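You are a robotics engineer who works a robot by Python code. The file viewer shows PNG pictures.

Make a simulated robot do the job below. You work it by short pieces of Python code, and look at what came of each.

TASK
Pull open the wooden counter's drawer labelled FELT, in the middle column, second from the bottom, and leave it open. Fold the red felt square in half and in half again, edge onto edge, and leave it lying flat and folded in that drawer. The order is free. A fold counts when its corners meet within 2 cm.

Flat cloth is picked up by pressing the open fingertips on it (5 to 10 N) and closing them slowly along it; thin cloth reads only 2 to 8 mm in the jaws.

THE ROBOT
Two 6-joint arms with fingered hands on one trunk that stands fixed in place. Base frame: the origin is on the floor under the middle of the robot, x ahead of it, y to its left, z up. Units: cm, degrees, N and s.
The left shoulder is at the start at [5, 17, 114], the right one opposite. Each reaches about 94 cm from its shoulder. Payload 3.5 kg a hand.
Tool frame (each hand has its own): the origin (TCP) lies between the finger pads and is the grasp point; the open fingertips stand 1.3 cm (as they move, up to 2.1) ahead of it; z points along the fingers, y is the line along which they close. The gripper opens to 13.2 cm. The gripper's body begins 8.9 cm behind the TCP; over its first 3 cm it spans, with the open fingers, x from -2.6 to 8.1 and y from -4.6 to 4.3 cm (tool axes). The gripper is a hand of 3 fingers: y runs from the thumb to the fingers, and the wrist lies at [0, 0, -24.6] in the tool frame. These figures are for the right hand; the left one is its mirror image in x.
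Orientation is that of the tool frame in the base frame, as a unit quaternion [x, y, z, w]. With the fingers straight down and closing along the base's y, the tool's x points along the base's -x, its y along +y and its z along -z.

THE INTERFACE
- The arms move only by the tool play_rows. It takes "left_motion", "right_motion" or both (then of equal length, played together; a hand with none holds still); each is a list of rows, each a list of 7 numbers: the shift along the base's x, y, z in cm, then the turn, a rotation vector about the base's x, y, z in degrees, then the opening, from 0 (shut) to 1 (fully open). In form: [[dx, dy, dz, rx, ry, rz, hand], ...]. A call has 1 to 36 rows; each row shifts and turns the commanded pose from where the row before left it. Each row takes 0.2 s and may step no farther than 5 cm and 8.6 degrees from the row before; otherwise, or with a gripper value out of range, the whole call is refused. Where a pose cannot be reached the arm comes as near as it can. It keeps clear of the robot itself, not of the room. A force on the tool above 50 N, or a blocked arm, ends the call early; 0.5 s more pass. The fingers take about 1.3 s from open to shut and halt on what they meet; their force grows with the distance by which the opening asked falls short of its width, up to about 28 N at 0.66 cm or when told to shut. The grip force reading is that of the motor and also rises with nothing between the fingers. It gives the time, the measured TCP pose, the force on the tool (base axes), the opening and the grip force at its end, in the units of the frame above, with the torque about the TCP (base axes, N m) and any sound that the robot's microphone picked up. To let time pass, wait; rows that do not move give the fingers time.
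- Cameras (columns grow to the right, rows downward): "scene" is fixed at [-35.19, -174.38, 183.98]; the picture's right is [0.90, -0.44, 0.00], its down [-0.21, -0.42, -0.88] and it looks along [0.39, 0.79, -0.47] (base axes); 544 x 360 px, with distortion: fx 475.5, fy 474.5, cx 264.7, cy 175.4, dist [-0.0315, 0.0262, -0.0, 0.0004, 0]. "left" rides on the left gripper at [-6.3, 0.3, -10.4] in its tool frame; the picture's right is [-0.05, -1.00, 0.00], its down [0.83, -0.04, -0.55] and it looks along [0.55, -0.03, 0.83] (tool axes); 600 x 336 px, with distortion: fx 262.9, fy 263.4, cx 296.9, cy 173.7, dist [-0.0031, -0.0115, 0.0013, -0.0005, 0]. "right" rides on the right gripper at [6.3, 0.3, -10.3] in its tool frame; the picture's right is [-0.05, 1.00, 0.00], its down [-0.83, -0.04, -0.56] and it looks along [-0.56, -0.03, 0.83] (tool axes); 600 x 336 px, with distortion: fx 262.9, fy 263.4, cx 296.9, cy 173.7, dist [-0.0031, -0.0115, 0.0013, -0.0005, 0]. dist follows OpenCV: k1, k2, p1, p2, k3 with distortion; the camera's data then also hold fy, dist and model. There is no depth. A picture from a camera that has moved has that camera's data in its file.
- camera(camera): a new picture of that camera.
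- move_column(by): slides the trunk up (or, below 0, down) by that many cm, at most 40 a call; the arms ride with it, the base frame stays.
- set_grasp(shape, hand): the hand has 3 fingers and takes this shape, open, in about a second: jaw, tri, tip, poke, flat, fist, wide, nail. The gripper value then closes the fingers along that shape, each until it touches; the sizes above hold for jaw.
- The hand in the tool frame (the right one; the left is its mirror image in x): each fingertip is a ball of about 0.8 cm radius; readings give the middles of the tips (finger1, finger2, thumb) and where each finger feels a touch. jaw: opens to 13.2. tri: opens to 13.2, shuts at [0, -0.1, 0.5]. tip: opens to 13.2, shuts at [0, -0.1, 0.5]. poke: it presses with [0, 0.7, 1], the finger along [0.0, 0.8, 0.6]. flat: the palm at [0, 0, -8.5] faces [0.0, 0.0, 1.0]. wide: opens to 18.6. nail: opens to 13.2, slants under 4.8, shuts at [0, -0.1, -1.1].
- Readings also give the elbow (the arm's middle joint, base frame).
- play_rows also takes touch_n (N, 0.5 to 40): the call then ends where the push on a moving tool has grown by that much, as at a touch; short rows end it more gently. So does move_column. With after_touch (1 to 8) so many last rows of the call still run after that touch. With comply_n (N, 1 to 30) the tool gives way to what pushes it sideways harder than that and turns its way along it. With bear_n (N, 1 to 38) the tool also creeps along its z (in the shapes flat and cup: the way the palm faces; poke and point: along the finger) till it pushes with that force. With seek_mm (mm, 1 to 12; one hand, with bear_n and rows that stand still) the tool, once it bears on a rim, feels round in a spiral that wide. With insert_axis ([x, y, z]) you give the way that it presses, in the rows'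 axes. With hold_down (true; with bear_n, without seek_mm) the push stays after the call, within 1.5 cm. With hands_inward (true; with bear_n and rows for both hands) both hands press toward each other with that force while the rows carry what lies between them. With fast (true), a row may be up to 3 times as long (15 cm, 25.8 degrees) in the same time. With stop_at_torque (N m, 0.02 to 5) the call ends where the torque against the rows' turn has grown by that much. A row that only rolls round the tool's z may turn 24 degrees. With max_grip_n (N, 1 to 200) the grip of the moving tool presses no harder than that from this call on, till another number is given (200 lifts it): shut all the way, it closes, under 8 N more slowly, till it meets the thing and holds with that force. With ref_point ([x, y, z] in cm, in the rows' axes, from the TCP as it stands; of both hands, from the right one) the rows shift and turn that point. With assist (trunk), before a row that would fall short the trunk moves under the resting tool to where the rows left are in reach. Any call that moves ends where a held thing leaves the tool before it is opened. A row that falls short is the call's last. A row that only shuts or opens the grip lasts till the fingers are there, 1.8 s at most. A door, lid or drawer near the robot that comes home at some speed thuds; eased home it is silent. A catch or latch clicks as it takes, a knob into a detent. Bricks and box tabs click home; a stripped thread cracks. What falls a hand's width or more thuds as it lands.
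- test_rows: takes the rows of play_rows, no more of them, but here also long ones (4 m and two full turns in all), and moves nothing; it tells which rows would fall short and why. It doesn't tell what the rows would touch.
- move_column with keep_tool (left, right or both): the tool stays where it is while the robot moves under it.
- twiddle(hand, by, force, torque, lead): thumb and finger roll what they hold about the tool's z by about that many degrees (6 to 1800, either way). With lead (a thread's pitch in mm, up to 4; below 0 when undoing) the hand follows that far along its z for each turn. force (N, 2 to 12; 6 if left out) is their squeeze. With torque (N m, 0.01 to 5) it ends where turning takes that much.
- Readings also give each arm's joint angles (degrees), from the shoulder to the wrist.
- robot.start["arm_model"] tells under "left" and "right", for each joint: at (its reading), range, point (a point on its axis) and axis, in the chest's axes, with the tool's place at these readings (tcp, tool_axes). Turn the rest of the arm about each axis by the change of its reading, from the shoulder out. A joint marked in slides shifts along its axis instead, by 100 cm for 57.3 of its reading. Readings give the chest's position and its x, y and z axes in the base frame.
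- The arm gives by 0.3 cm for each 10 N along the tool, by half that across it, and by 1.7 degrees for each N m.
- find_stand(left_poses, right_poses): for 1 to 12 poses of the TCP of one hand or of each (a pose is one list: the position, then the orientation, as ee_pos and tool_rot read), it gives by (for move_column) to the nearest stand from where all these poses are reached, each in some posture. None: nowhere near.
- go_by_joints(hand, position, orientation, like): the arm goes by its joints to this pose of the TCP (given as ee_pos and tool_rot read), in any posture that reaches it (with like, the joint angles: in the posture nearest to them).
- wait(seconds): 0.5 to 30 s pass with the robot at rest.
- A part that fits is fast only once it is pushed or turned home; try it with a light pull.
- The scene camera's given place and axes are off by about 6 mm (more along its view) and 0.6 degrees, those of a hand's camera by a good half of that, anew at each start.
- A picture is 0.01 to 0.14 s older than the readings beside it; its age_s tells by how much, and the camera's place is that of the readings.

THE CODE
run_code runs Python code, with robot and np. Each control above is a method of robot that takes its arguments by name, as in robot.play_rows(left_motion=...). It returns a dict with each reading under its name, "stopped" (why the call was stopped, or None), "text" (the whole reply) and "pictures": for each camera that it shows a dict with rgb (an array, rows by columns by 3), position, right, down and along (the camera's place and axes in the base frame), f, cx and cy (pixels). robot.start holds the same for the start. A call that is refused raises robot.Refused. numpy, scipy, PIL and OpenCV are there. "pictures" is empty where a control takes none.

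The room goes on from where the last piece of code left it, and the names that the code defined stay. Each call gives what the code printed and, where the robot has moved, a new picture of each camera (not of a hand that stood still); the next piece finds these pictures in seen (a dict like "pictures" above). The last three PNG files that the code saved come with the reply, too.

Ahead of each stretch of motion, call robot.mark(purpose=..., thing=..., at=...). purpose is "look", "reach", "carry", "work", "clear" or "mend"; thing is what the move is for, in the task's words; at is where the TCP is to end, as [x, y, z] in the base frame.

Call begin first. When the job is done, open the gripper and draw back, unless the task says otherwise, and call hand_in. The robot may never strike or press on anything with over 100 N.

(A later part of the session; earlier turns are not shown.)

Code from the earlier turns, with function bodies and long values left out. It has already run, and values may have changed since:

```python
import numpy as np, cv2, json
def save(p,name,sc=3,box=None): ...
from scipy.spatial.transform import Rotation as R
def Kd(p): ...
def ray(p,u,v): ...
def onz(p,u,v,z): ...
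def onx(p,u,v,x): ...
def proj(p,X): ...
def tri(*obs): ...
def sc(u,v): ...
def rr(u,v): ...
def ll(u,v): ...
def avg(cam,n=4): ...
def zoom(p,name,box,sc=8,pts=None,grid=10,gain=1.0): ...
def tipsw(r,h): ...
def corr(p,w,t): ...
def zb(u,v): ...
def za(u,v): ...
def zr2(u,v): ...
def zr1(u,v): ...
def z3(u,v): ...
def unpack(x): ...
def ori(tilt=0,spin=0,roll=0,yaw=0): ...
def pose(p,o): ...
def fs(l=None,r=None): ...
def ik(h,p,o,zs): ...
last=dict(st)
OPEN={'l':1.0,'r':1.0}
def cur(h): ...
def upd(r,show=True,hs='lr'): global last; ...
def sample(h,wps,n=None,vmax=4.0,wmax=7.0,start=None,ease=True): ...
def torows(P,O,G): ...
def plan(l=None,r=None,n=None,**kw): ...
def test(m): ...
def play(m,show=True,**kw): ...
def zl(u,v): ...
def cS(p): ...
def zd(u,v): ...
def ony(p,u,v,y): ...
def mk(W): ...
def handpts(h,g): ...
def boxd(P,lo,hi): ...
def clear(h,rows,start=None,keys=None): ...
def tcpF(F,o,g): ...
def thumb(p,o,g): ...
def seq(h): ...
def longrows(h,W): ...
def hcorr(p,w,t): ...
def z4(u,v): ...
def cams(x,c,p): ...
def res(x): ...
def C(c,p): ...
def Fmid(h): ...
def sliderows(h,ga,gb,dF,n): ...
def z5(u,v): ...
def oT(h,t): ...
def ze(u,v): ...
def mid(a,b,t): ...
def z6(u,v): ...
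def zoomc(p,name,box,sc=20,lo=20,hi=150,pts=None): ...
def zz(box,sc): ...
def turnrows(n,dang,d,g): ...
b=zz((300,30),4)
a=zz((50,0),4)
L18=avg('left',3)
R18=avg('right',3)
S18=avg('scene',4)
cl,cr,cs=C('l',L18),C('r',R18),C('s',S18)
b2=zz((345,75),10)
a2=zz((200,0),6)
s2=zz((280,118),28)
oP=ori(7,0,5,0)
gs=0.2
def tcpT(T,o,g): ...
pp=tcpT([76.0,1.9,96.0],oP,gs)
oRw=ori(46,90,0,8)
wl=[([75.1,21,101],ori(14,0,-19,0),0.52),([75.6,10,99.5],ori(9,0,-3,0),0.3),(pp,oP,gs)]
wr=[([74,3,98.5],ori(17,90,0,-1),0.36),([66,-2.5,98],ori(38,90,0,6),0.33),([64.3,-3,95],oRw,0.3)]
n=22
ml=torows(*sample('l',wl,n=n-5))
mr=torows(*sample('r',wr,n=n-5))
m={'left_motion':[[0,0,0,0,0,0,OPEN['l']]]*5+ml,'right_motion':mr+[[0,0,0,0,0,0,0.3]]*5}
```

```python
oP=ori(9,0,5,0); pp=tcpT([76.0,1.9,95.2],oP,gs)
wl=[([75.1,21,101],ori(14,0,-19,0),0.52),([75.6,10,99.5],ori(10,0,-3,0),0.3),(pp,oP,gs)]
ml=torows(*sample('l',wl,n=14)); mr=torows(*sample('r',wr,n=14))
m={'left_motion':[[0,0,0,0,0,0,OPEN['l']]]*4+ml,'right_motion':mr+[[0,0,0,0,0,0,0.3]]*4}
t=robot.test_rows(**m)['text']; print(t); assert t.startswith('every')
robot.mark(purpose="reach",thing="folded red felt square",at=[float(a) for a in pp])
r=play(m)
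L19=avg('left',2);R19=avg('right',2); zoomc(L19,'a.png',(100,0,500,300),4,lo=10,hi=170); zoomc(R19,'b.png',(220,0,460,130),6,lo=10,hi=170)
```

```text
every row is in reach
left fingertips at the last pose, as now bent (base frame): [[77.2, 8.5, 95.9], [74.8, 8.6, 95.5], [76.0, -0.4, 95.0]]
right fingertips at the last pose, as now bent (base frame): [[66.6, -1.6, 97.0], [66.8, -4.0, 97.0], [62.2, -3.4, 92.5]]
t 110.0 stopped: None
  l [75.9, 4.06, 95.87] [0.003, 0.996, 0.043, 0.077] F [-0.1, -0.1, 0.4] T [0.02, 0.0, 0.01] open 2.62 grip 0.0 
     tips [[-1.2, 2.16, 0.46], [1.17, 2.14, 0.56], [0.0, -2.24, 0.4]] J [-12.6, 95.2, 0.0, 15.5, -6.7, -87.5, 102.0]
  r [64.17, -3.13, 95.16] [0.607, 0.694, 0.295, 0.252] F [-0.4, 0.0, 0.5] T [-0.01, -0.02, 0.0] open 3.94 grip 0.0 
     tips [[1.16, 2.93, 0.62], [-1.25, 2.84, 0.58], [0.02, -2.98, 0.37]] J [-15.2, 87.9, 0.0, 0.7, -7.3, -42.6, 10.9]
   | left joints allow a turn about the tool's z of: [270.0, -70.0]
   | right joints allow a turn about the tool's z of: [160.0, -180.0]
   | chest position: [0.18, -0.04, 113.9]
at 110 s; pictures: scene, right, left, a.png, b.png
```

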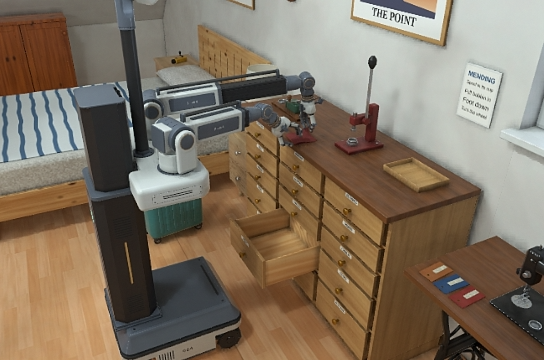

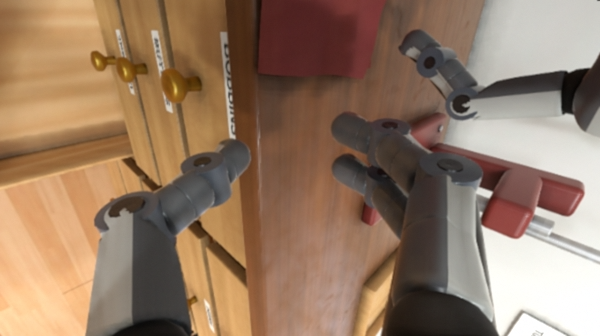

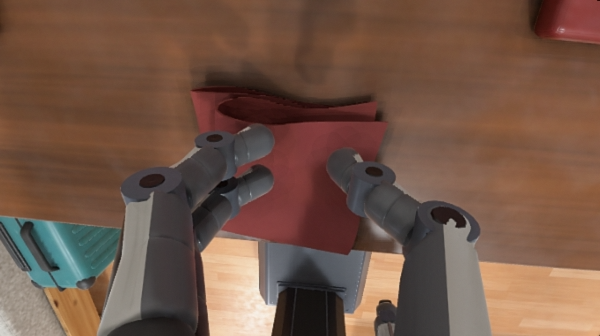

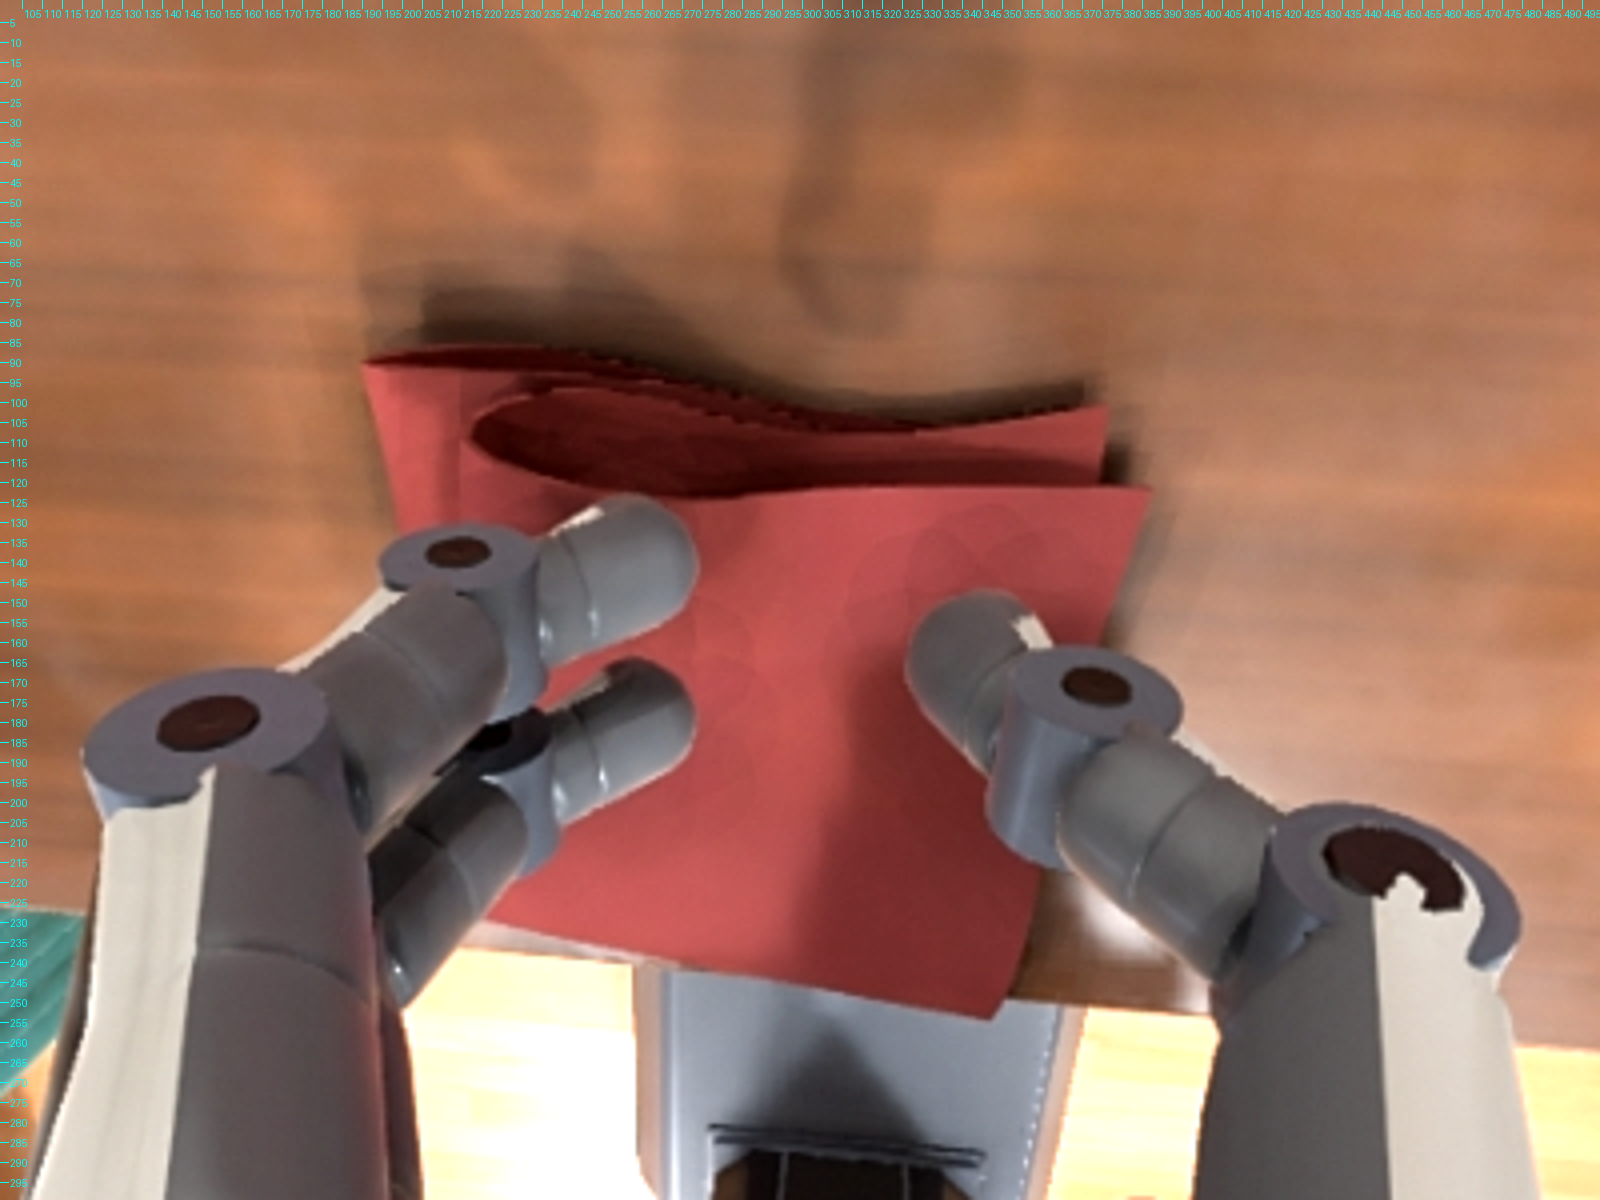

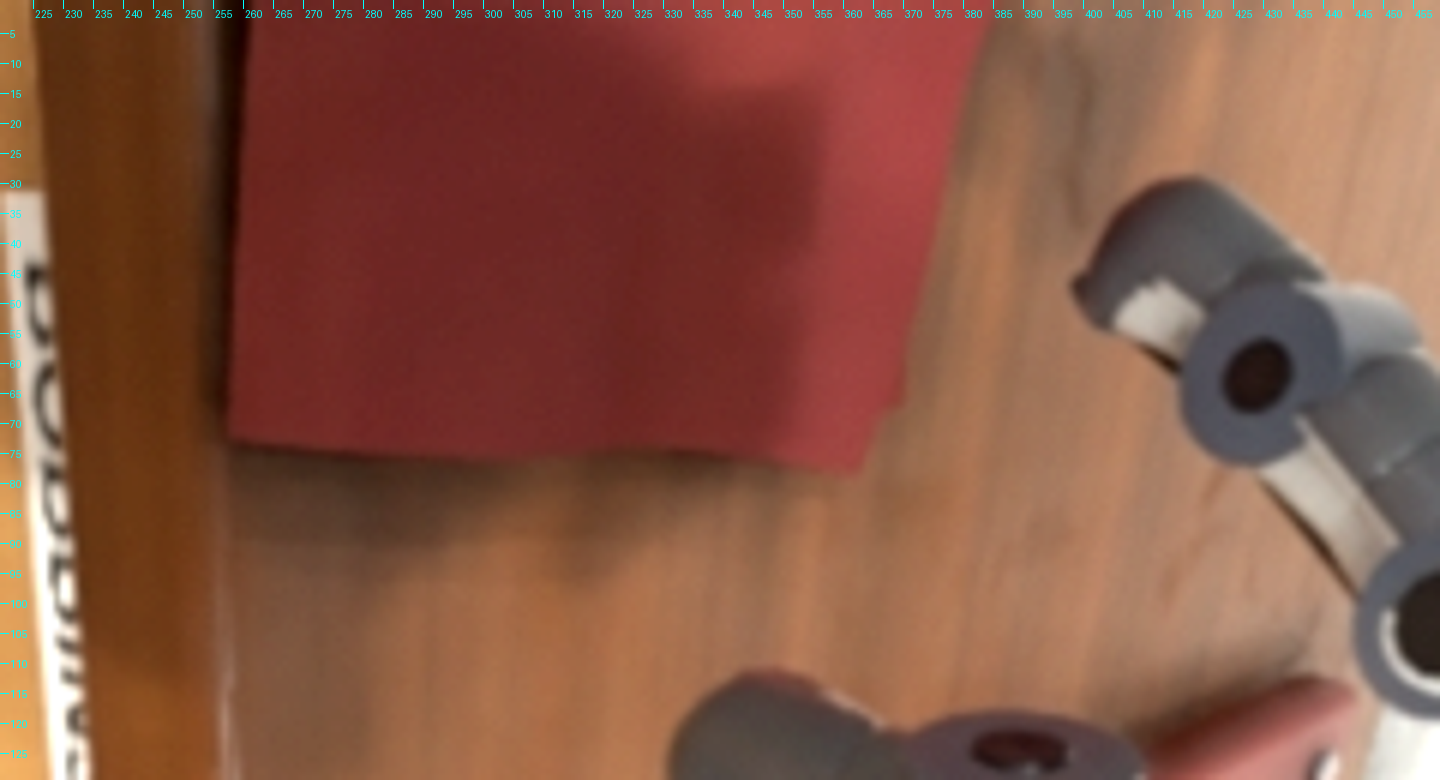

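```python
c3=C('l',L19); b3=zz((100,0),4); c4=C('r',R19); a4=zz((220,0),6)
print('outer corner',tri((c3,*b3(1152,489)),(cr,*a(1055,768)),(c4,*a4(858,474))))
print('inner corner',tri((c3,*b3(1108,406)),(cr,*a(1110,710)),(c4,*a4(905,402))))
print('loop apex',tri((c3,*b3(466,432)),(cr,*a(1110,180))), tri((c3,*b3(466,432)),(cl,*b2(555,190))),tri((c3,*b3(466,432)),(cl,*b2(630,262))))
print('bottom crease end',tri((c3,*b3(362,362)),(cl,*b2(325,155))))
print('crease2 free end',tri((c3,*b3(990,1020)),(c4,*a4(230,438))))
for q in [(560,385),(700,410),(850,432),(560,484),(700,497),(900,487)]:
    print(q,[onz(c3,*b3(*q),z).round(1) for z in (91,92,93,94)])
```

```text
outer corner (array([77.33, -0.92, 90.73]), [0.15, 0.18, 0.09])
inner corner (array([78.52, -0.02, 90.62]), [0.14, 0.16, 0.08])
loop apex (array([78.07,  9.12, 93.59]), [0.15, 0.15]) (array([78.14,  9.32, 92.87]), [0.32, 0.32]) (array([77.92,  9.03, 93.52]), [0.04, 0.04])
bottom crease end (array([78.6 , 11.2 , 91.84]), [0.05, 0.05])
crease2 free end (array([66.03,  0.19, 90.46]), [0.05, 0.05])
(560, 385) [array([78.3,  8.4, 91. ]), array([78.4,  8.1, 92. ]), array([78.6,  7.9, 93. ]), array([78.7,  7.6, 94. ])]
(700, 410) [array([78. ,  6.2, 91. ]), array([78.2,  6.1, 92. ]), array([78.4,  5.9, 93. ]), array([78.5,  5.8, 94. ])]
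(850, 432) [array([77.8,  3.9, 91. ]), array([78. ,  3.9, 92. ]), array([78.2,  3.8, 93. ]), array([78.4,  3.8, 94. ])]
(560, 484) [array([76.7,  8.5, 91. ]), array([76.9,  8.2, 92. ]), array([77.2,  7.9, 93. ]), array([77.4,  7.6, 94. ])]
(700, 497) [array([76.6,  6.2, 91. ]), array([76.9,  6.1, 92. ]), array([77.1,  5.9, 93. ]), array([77.4,  5.7, 94. ])]
(900, 487) [array([77.,  3., 91.]), array([77.2,  3.1, 92. ]), array([77.5,  3.1, 93. ]), array([77.7,  3.1, 94. ])]
at 110 s; pictures: none, as the robot has not moved
```

```python
robot.mark(purpose="work",thing="smooth the folded red felt square",at=[76,6.2,92.2])
rows=[[0,0,-dz,0,0,0,gs] for dz in (0.6,0.9,0.9,0.6)]+[[0,0,-0.15,0,0,0,gs]]*8
r=play({'left_motion':rows},touch_n=3)
print(tipsw(last,'left').round(2))
```

```text
t 113.2 stopped: stopped in row 12 (left hand): the force on the tool changed by as much as was asked; the commanded pose now lies on the row's line, as far along as the tool got
  l [75.97, 4.16, 92.15] [0.004, 0.996, 0.042, 0.077] F [-0.4, -0.3, 1.8] T [0.0, -0.01, 0.0] open 2.72 grip 0.1 
     tips [[-1.2, 2.16, 0.46], [1.17, 2.14, 0.56], [0.0, -2.24, 0.4]] J [-12.5, 92.1, 0.0, 15.3, -6.6, -84.5, 102.3]
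   | left joints allow a turn about the tool's z of: [270.0, -70.0]
   | chest position: [0.17, -0.05, 113.9]
   | stopped in row 12 (left hand): the force on the tool changed by as much as was asked; the commanded pose now lies on the row's line, as far along as the tool got
[[77.23  6.33 92.06]
 [74.9   6.36 91.6 ]
 [76.03  1.96 91.57]]
at 113 s; pictures: scene, left
```

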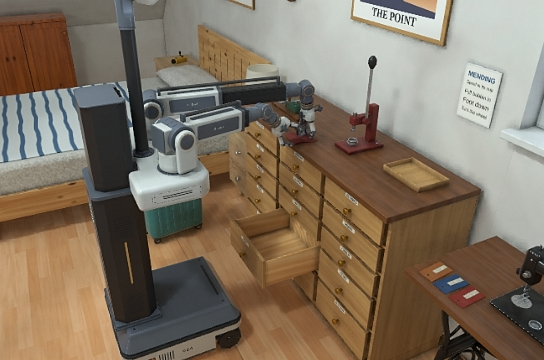

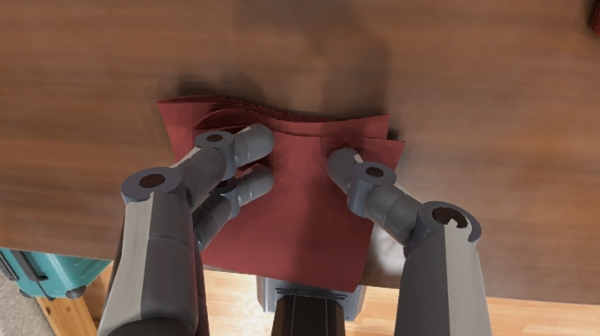

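```python
T=np.array([76.03,1.96,91.45]); p0,o0=cur('l')
gsq=[gs]+list(np.linspace(gs,0.5,11)[1:])+[0.5,0.5,0.5]
rls=[5]+list(np.linspace(5,3,11)[1:])+[1.5,0.3,0.3]
tls=[9]*11+[8.5,8,8]
Os=[o0]+[ori(t_,0,r_,0) for t_,r_ in zip(tls,rls)]
Ps=np.array([p0]+[tcpT(T,o,g) for o,g in zip(Os[1:],gsq)])
m={'left_motion':torows(Ps,R.concatenate(Os),[gs]+gsq)}
test(m); r=play(m)
print(tipsw(last,'left').round(2))
L20=avg('left',2);S20=avg('scene',3); zoomc(L20,'a.png',(60,30,460,300),4,lo=10,hi=170); zoomc(S20,'c.png',(280,112,325,150),28,lo=10,hi=150)
```

```text
left_motion 14 max step 0.2 1.58
every row is in reach
left fingertips at the last pose, as now bent (base frame): [[77.2, 8.3, 91.5], [74.8, 8.3, 91.2], [76.0, 4.0, 91.4]]
t 116.5 stopped: None
  l [75.97, 6.32, 91.89] [0.001, 0.997, 0.005, 0.074] F [0.2, 1.1, 3.1] T [0.0, 0.05, 0.0] open 4.54 grip 1.8 
     tips [[-1.16, 2.8, 0.41], [1.26, 2.88, 0.41], [0.08, -3.06, 0.24]] J [-9.3, 92.0, 0.0, 15.0, -2.0, -83.8, 99.3]
   | left joints allow a turn about the tool's z of: [270.0, -70.0]
   | chest position: [0.16, -0.03, 113.9]
[[77.18  9.12 91.68]
 [74.79  9.21 91.33]
 [75.92  3.26 91.61]]
at 117 s; pictures: scene, left, a.png, c.png
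```

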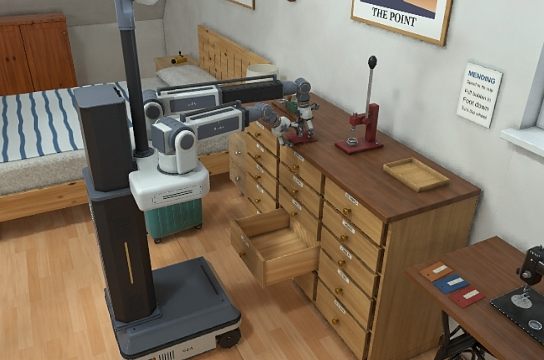

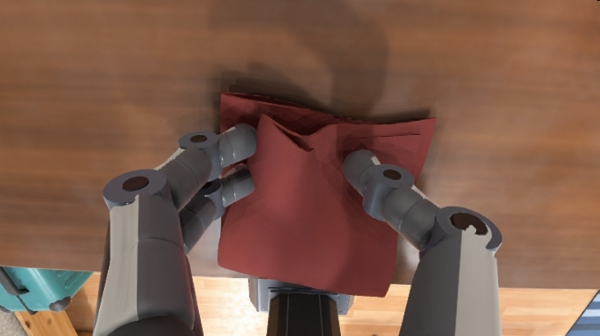

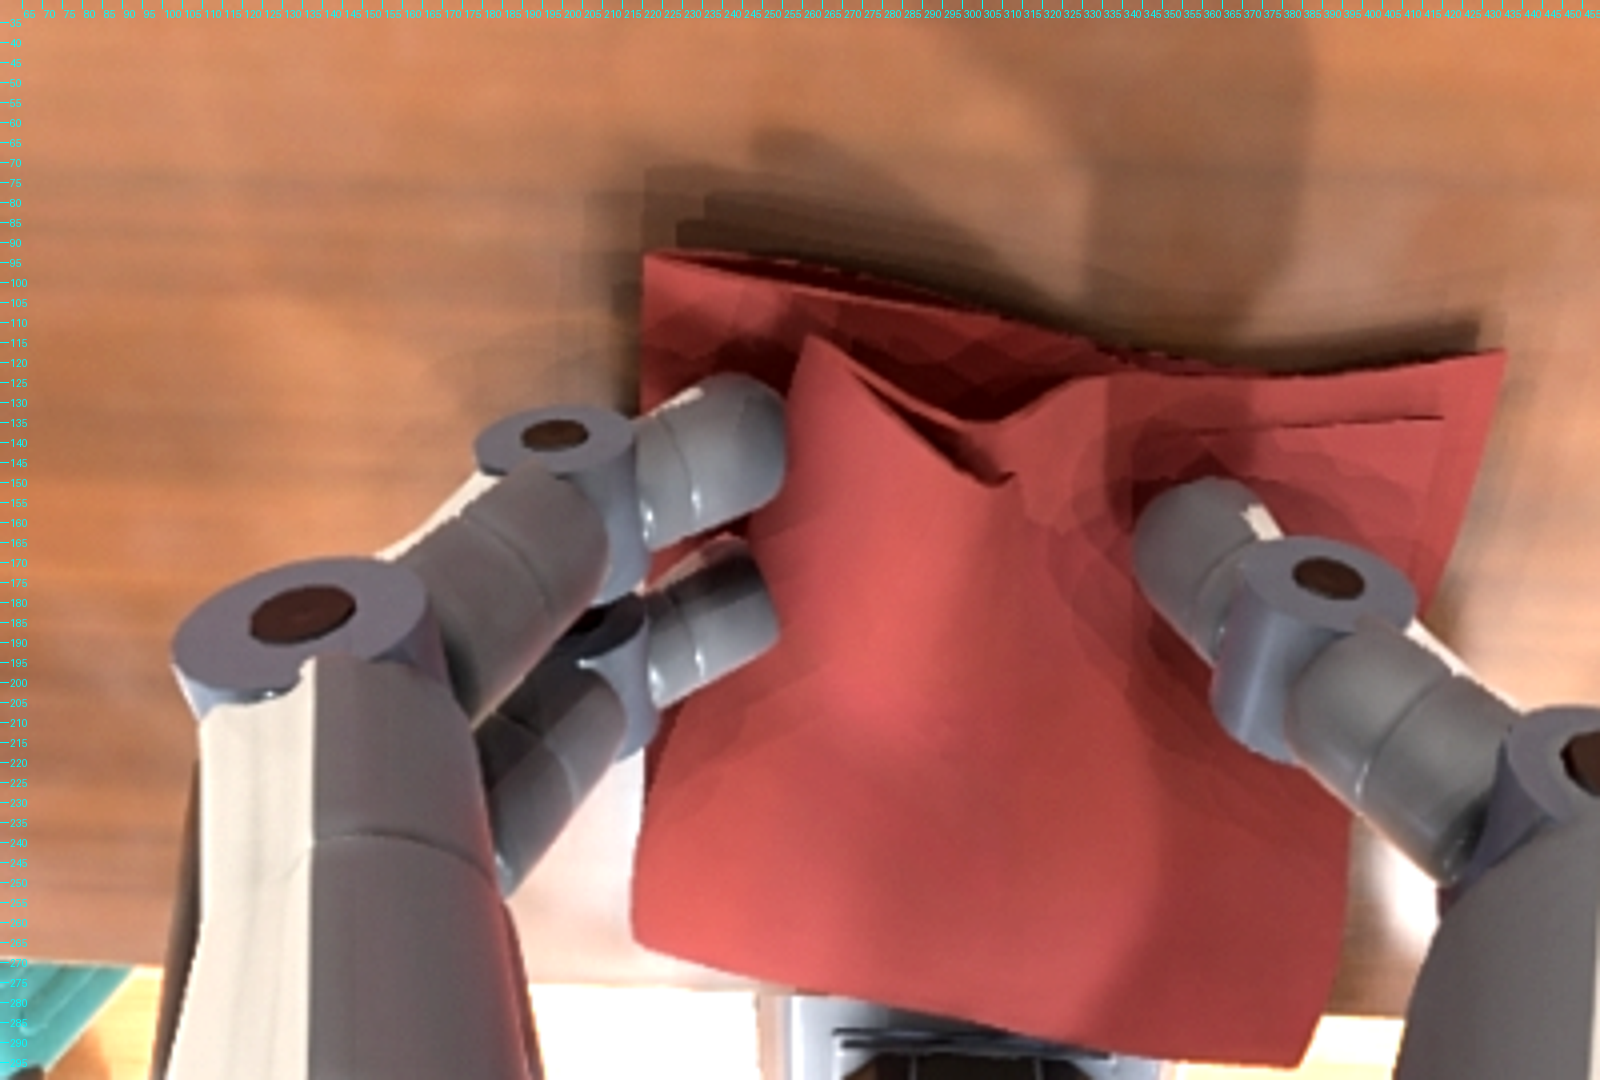

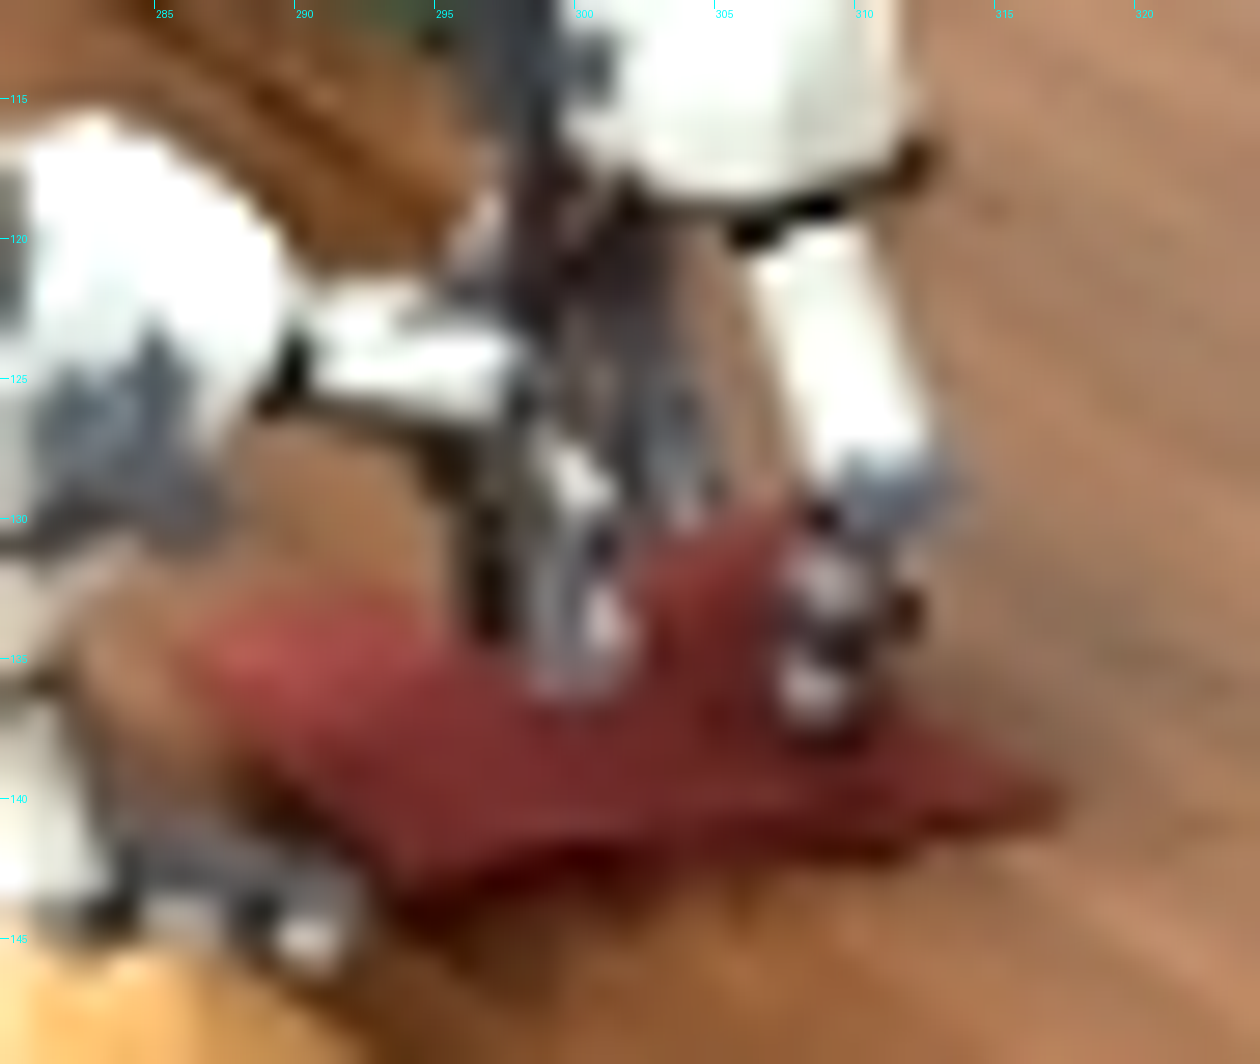

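```python
robot.mark(purpose="mend",thing="folded red felt square",at=[76,6.3,95.5])
rows=[[0,0,0.3,0,0,0,0.39],[0,0,0.7,0,0,0,0.43],[0,0,1.3,0,0,0,0.46],[0,0,1.3,0,0,0,0.46]]
r=play({'left_motion':rows})
L21=avg('left',2);S21=avg('scene',3);R21=avg('right',2); zoomc(L21,'a.png',(100,30,500,300),4,lo=10,hi=170); zoomc(S21,'c.png',(280,112,325,150),28,lo=10,hi=150); zoomc(R21,'b.png',(220,0,460,130),6,lo=10,hi=170)
```

```text
t 117.8 stopped: None
  l [75.88, 6.13, 95.41] [0.001, 0.997, 0.005, 0.073] F [-0.1, 0.4, -0.7] T [0.0, 0.02, 0.02] open 6.01 grip 0.0 
     tips [[-1.28, 3.75, 0.49], [1.18, 3.71, 0.65], [0.01, -4.03, 0.42]] J [-9.4, 95.0, 0.0, 15.1, -2.0, -86.8, 99.3]
   | left joints allow a turn about the tool's z of: [270.0, -70.0]
   | chest position: [0.18, -0.04, 113.9]
at 118 s; pictures: scene, left, a.png, c.png, b.png
```

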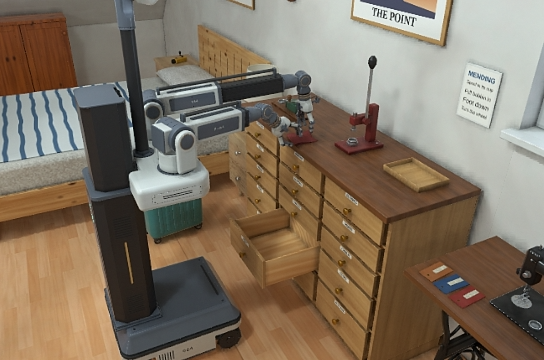

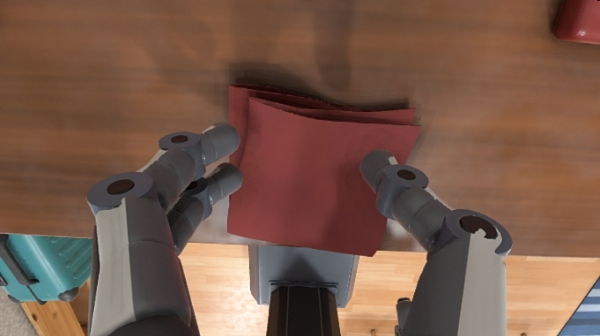

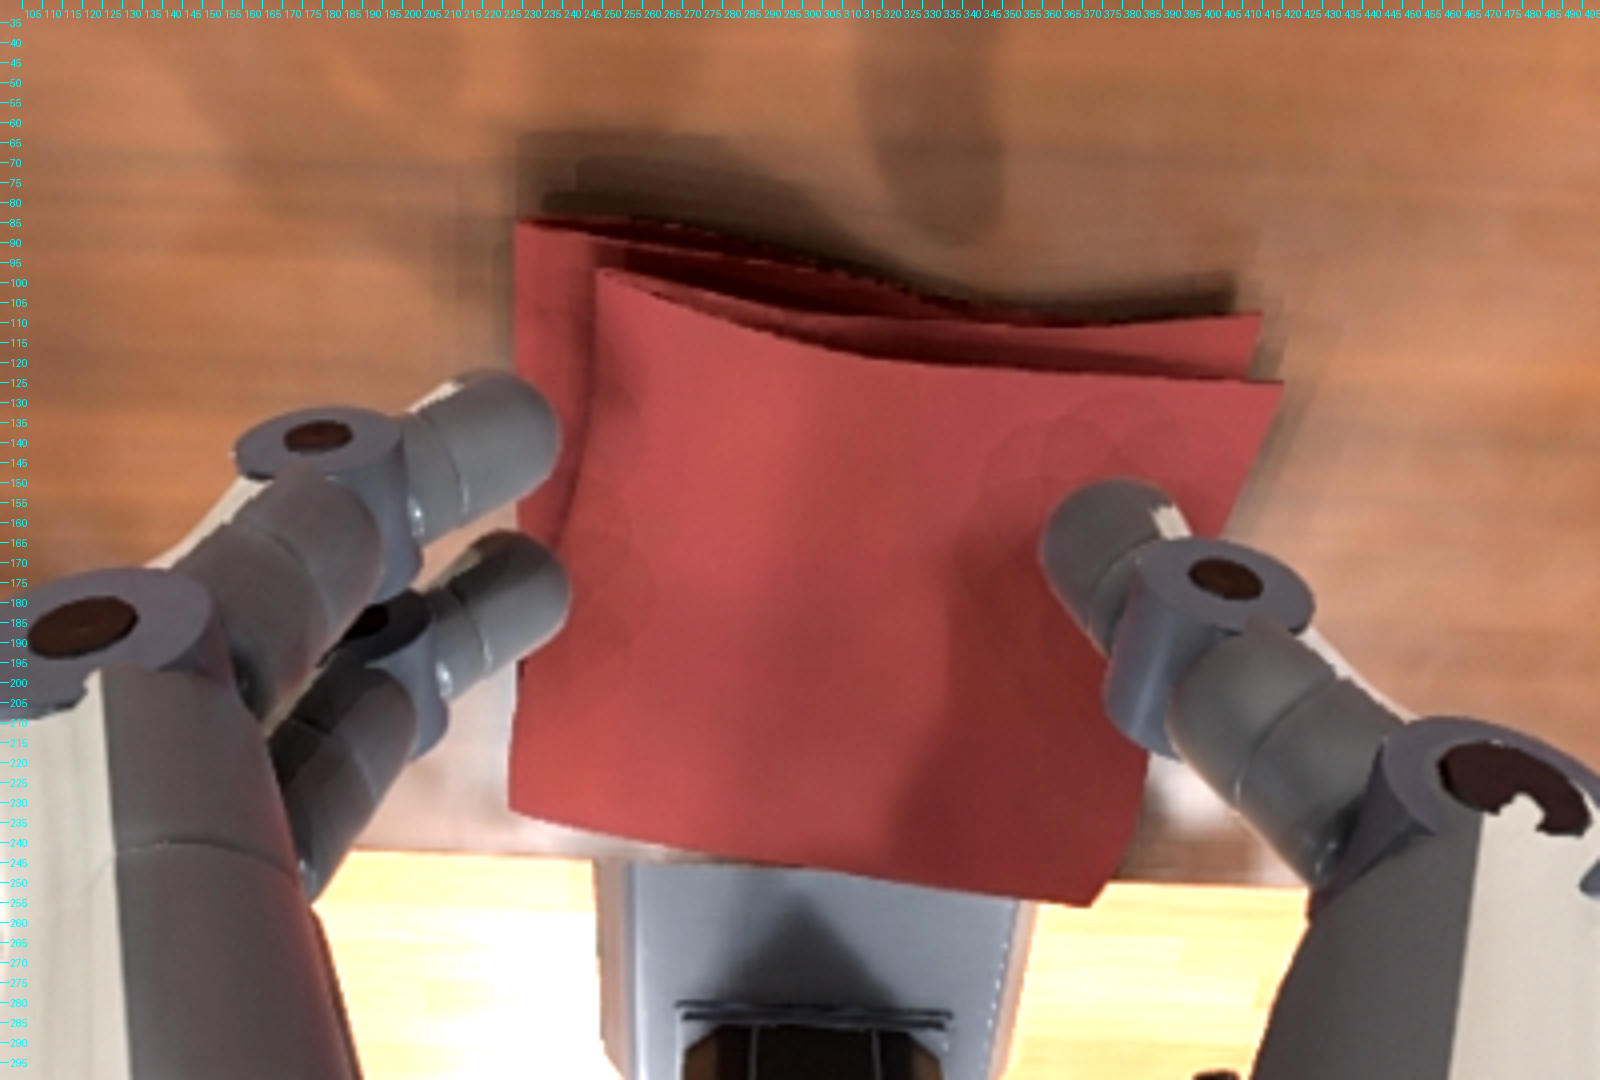

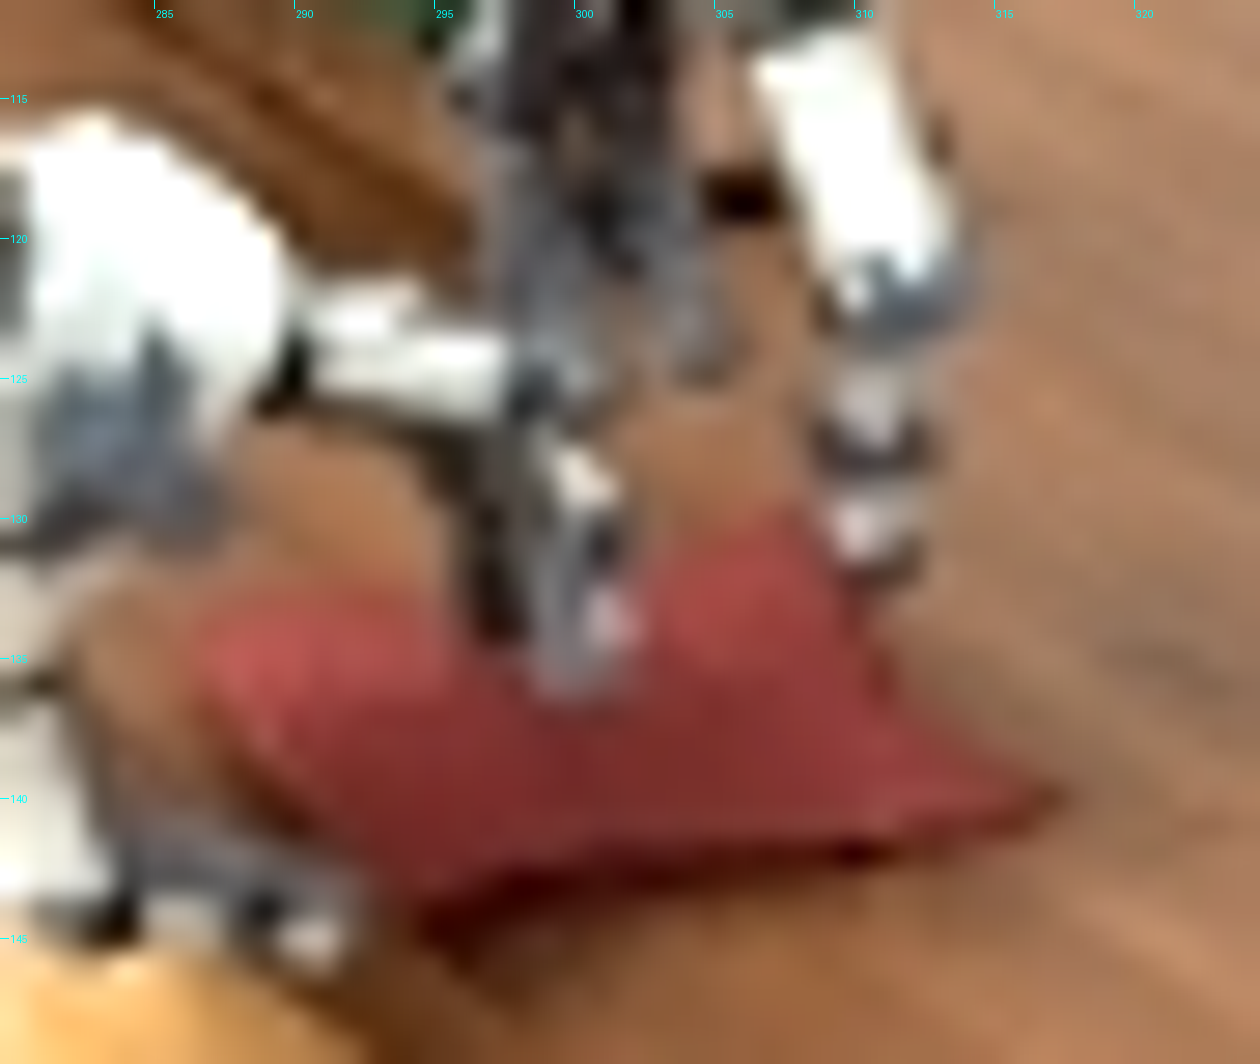

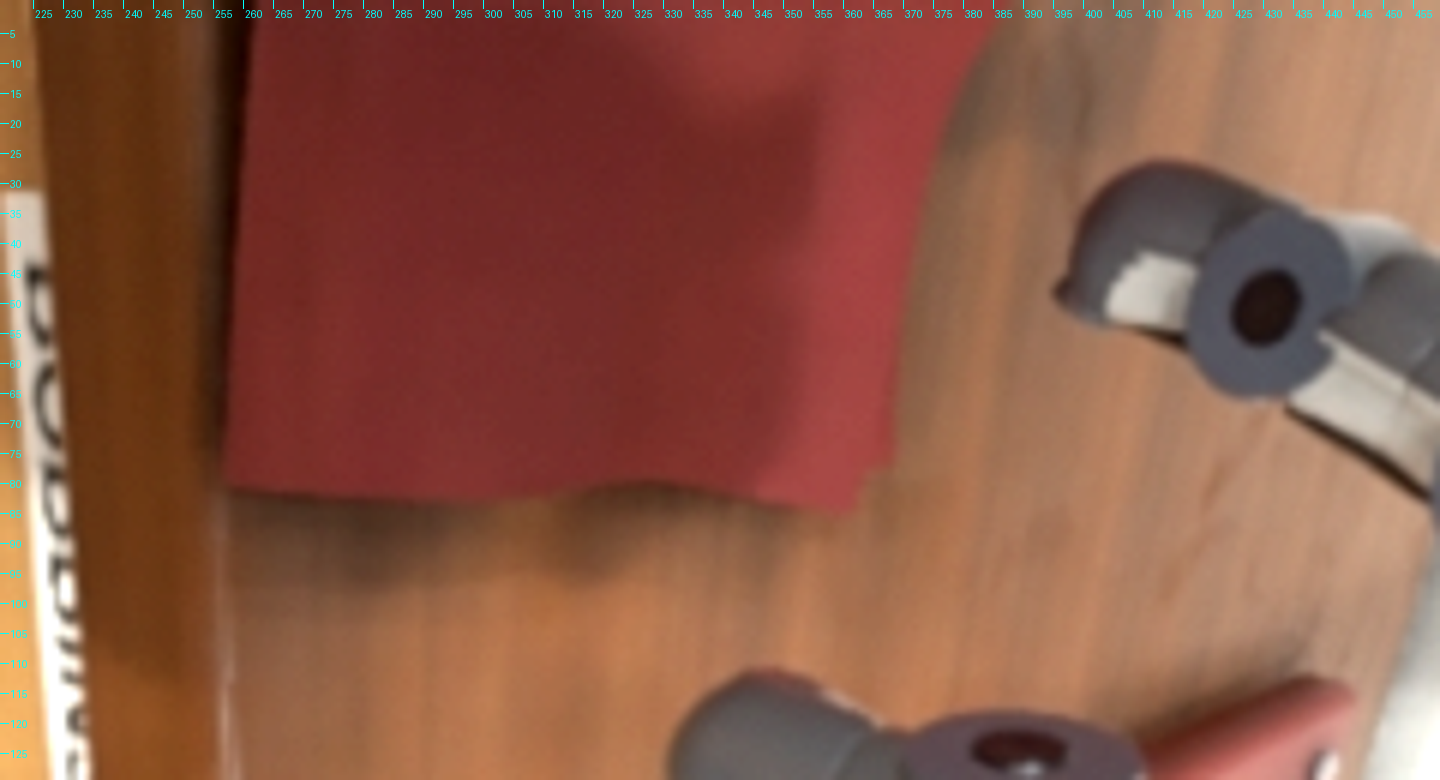

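```python
c3=C('l',L21); b3=zz((100,30),4); c4=C('r',R21); a4=zz((220,0),6); cs=C('s',S21); s3=zz((280,112),28)
print('outer corner',tri((c3,*b3(1285,381)),(c4,*a4(853,514))))
print('inner corner',tri((c3,*b3(1263,312)),(c4,*a4(892,465))))
print('top crease end',[onz(c3,*b3(597,268),z).round(1) for z in (91.5,92,92.5,93)])
print('bottom crease end',[onz(c3,*b3(515,222),z).round(1) for z in (91,91.5,92)])
print('scene peak',[onx(cs,*s3(790,505),x).round(1) for x in (78,78.6)])
print('crease2',tri((c3,*b3(1090,906)),(c4,*a4(224,485))),onz(c3,*b3(511,808),90.5).round(1),onz(c3,*b3(800,868),90.5).round(1))
```

```text
outer corner (array([76.99, -1.4 , 90.85]), [0.01, 0.01])
inner corner (array([78.03, -0.82, 90.77]), [0.02, 0.02])
top crease end [array([78.3,  9.3, 91.5]), array([78.4,  9.3, 92. ]), array([78.4,  9.2, 92.5]), array([78.5,  9.1, 93. ])]
bottom crease end [array([78.8, 10.6, 91. ]), array([78.9, 10.5, 91.5]), array([78.9, 10.4, 92. ])]
scene peak [array([78. ,  8.2, 92.4]), array([78.6,  9.1, 91.9])]
crease2 (array([65.86, -0.22, 90.58]), [0.07, 0.07]) [67.7 11.5 90.5] [66.5  5.7 90.5]
at 118 s; pictures: none, as the robot has not moved
```

```python
oG3=ori(50,90,0,-4); g2=0.40
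hv=tcpF([68.0,5.5,94.5],oG3,g2)
oLp=ori(0,0,-10,0); pLp=np.array([55,22,80])
wl=[([73,12,99],ori(8,0,-3,0),0.5),([60,21,97],ori(3,0,-8,0),0.62),(pLp,oLp,0.8)]
wr=[(hv,oG3,g2)]
ml=torows(*sample('l',wl,n=18)); mr=torows(*sample('r',wr,n=10))
m={'left_motion':ml,'right_motion':[[0,0,0,0,0,0,OPEN['r']]]*8+mr}
test(m); print(clear('l',ml)[0],clear('r',mr)[0],hv)
```

```text
left_motion 18 max step 3.28 1.29
right_motion 18 max step 1.1 1.48
every row is in reach
left fingertips at the last pose, as now bent (base frame): [[56.3, 25.7, 78.9], [53.9, 25.7, 78.8], [55.1, 18.0, 80.3]]
right fingertips at the last pose, as now bent (base frame): [[67.7, 6.7, 93.9], [67.5, 4.3, 94.0], [63.8, 5.8, 89.6]]
{'top': (2.9, 17), 'body': (4.6, 17)} {'top': (1.7, 8), 'body': (3.2, 9)} [65.41980243  5.68042499 92.19539345]
at 118 s; pictures: scene
```

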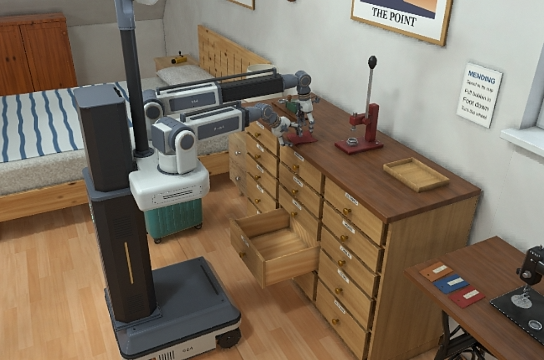

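```python
robot.mark(purpose="reach",thing="folded red felt square",at=[float(a) for a in hv])
r=play(m)
R22=avg('right',2); zoomc(R22,'a.png',(170,0,490,300),4,lo=20,hi=200)
tg=tcpF([69.4,5.5,92.2],oG3,g2); d=tg-cur('r')[0]
rows=[[float(d[0]*fx),float(d[1]*fx),float(d[2]*fz),0,0,0,g2] for fx,fz in ((.15,.25),(.25,.3),(.3,.3),(.3,.15))]+[[0,0,-0.13,0,0,0,g2]]*10
print(clear('r',rows)[1]['top'])
r=play({'right_motion':rows},touch_n=3)
print(tipsw(last,'right').round(2))
R23=avg('right',2); zoomc(R23,'b.png',(170,0,490,300),4,lo=20,hi=200)
```

```text
t 121.8 stopped: None
  l [55.04, 21.91, 80.13] [0.001, 0.996, -0.086, -0.003] F [-0.3, -0.5, -0.7] T [0.0, 0.01, 0.0] open 10.56 grip 0.1 
     tips [[-1.25, 6.0, 0.58], [1.17, 6.02, 0.51], [-0.05, -6.28, 0.55]] J [10.4, 79.4, 0.0, 5.6, 9.7, -81.5, 77.9]
  r [65.47, 5.76, 92.02] [0.664, 0.617, 0.286, 0.31] F [-0.4, 0.7, -0.5] T [0.0, 0.0, 0.03] open 5.14 grip 0.0 
     tips [[1.21, 3.38, 0.44], [-1.17, 3.35, 0.5], [0.0, -3.45, 0.44]] J [-30.1, 83.0, 0.0, 3.7, -37.8, -45.1, 52.3]
   | left joints allow a turn about the tool's z of: [250.0, -90.0]
   | right joints allow a turn about the tool's z of: [120.0, -220.0]
   | chest position: [0.16, 0.01, 113.9]
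[1.4, 1.1, 0.7, 0.3, 0.4, 0.4, 0.5, 0.6, 0.6, 0.7, 0.8, 0.7, 0.6, 0.5]
t 125.0 stopped: stopped in row 12 (right hand): the force on the tool changed by as much as was asked; the commanded pose now lies on the row's line, as far along as the tool got
  r [66.81, 5.57, 89.3] [0.663, 0.617, 0.287, 0.311] F [0.5, -0.2, 1.9] T [-0.03, -0.08, -0.02] open 5.28 grip 0.0 
     tips [[1.25, 3.42, 0.55], [-1.21, 3.73, 0.53], [0.0, -3.45, 0.44]] J [-29.3, 79.9, 0.0, 4.5, -39.3, -42.1, 54.1]
   | right joints allow a turn about the tool's z of: [120.0, -220.0]
   | chest position: [0.14, 0.01, 113.9]
   | stopped in row 12 (right hand): the force on the tool changed by as much as was asked; the commanded pose now lies on the row's line, as far along as the tool got
[[69.51  6.63 91.57]
 [69.51  4.17 91.82]
 [64.94  5.7  86.37]]
at 125 s; pictures: scene, right, left, a.png, b.png
```

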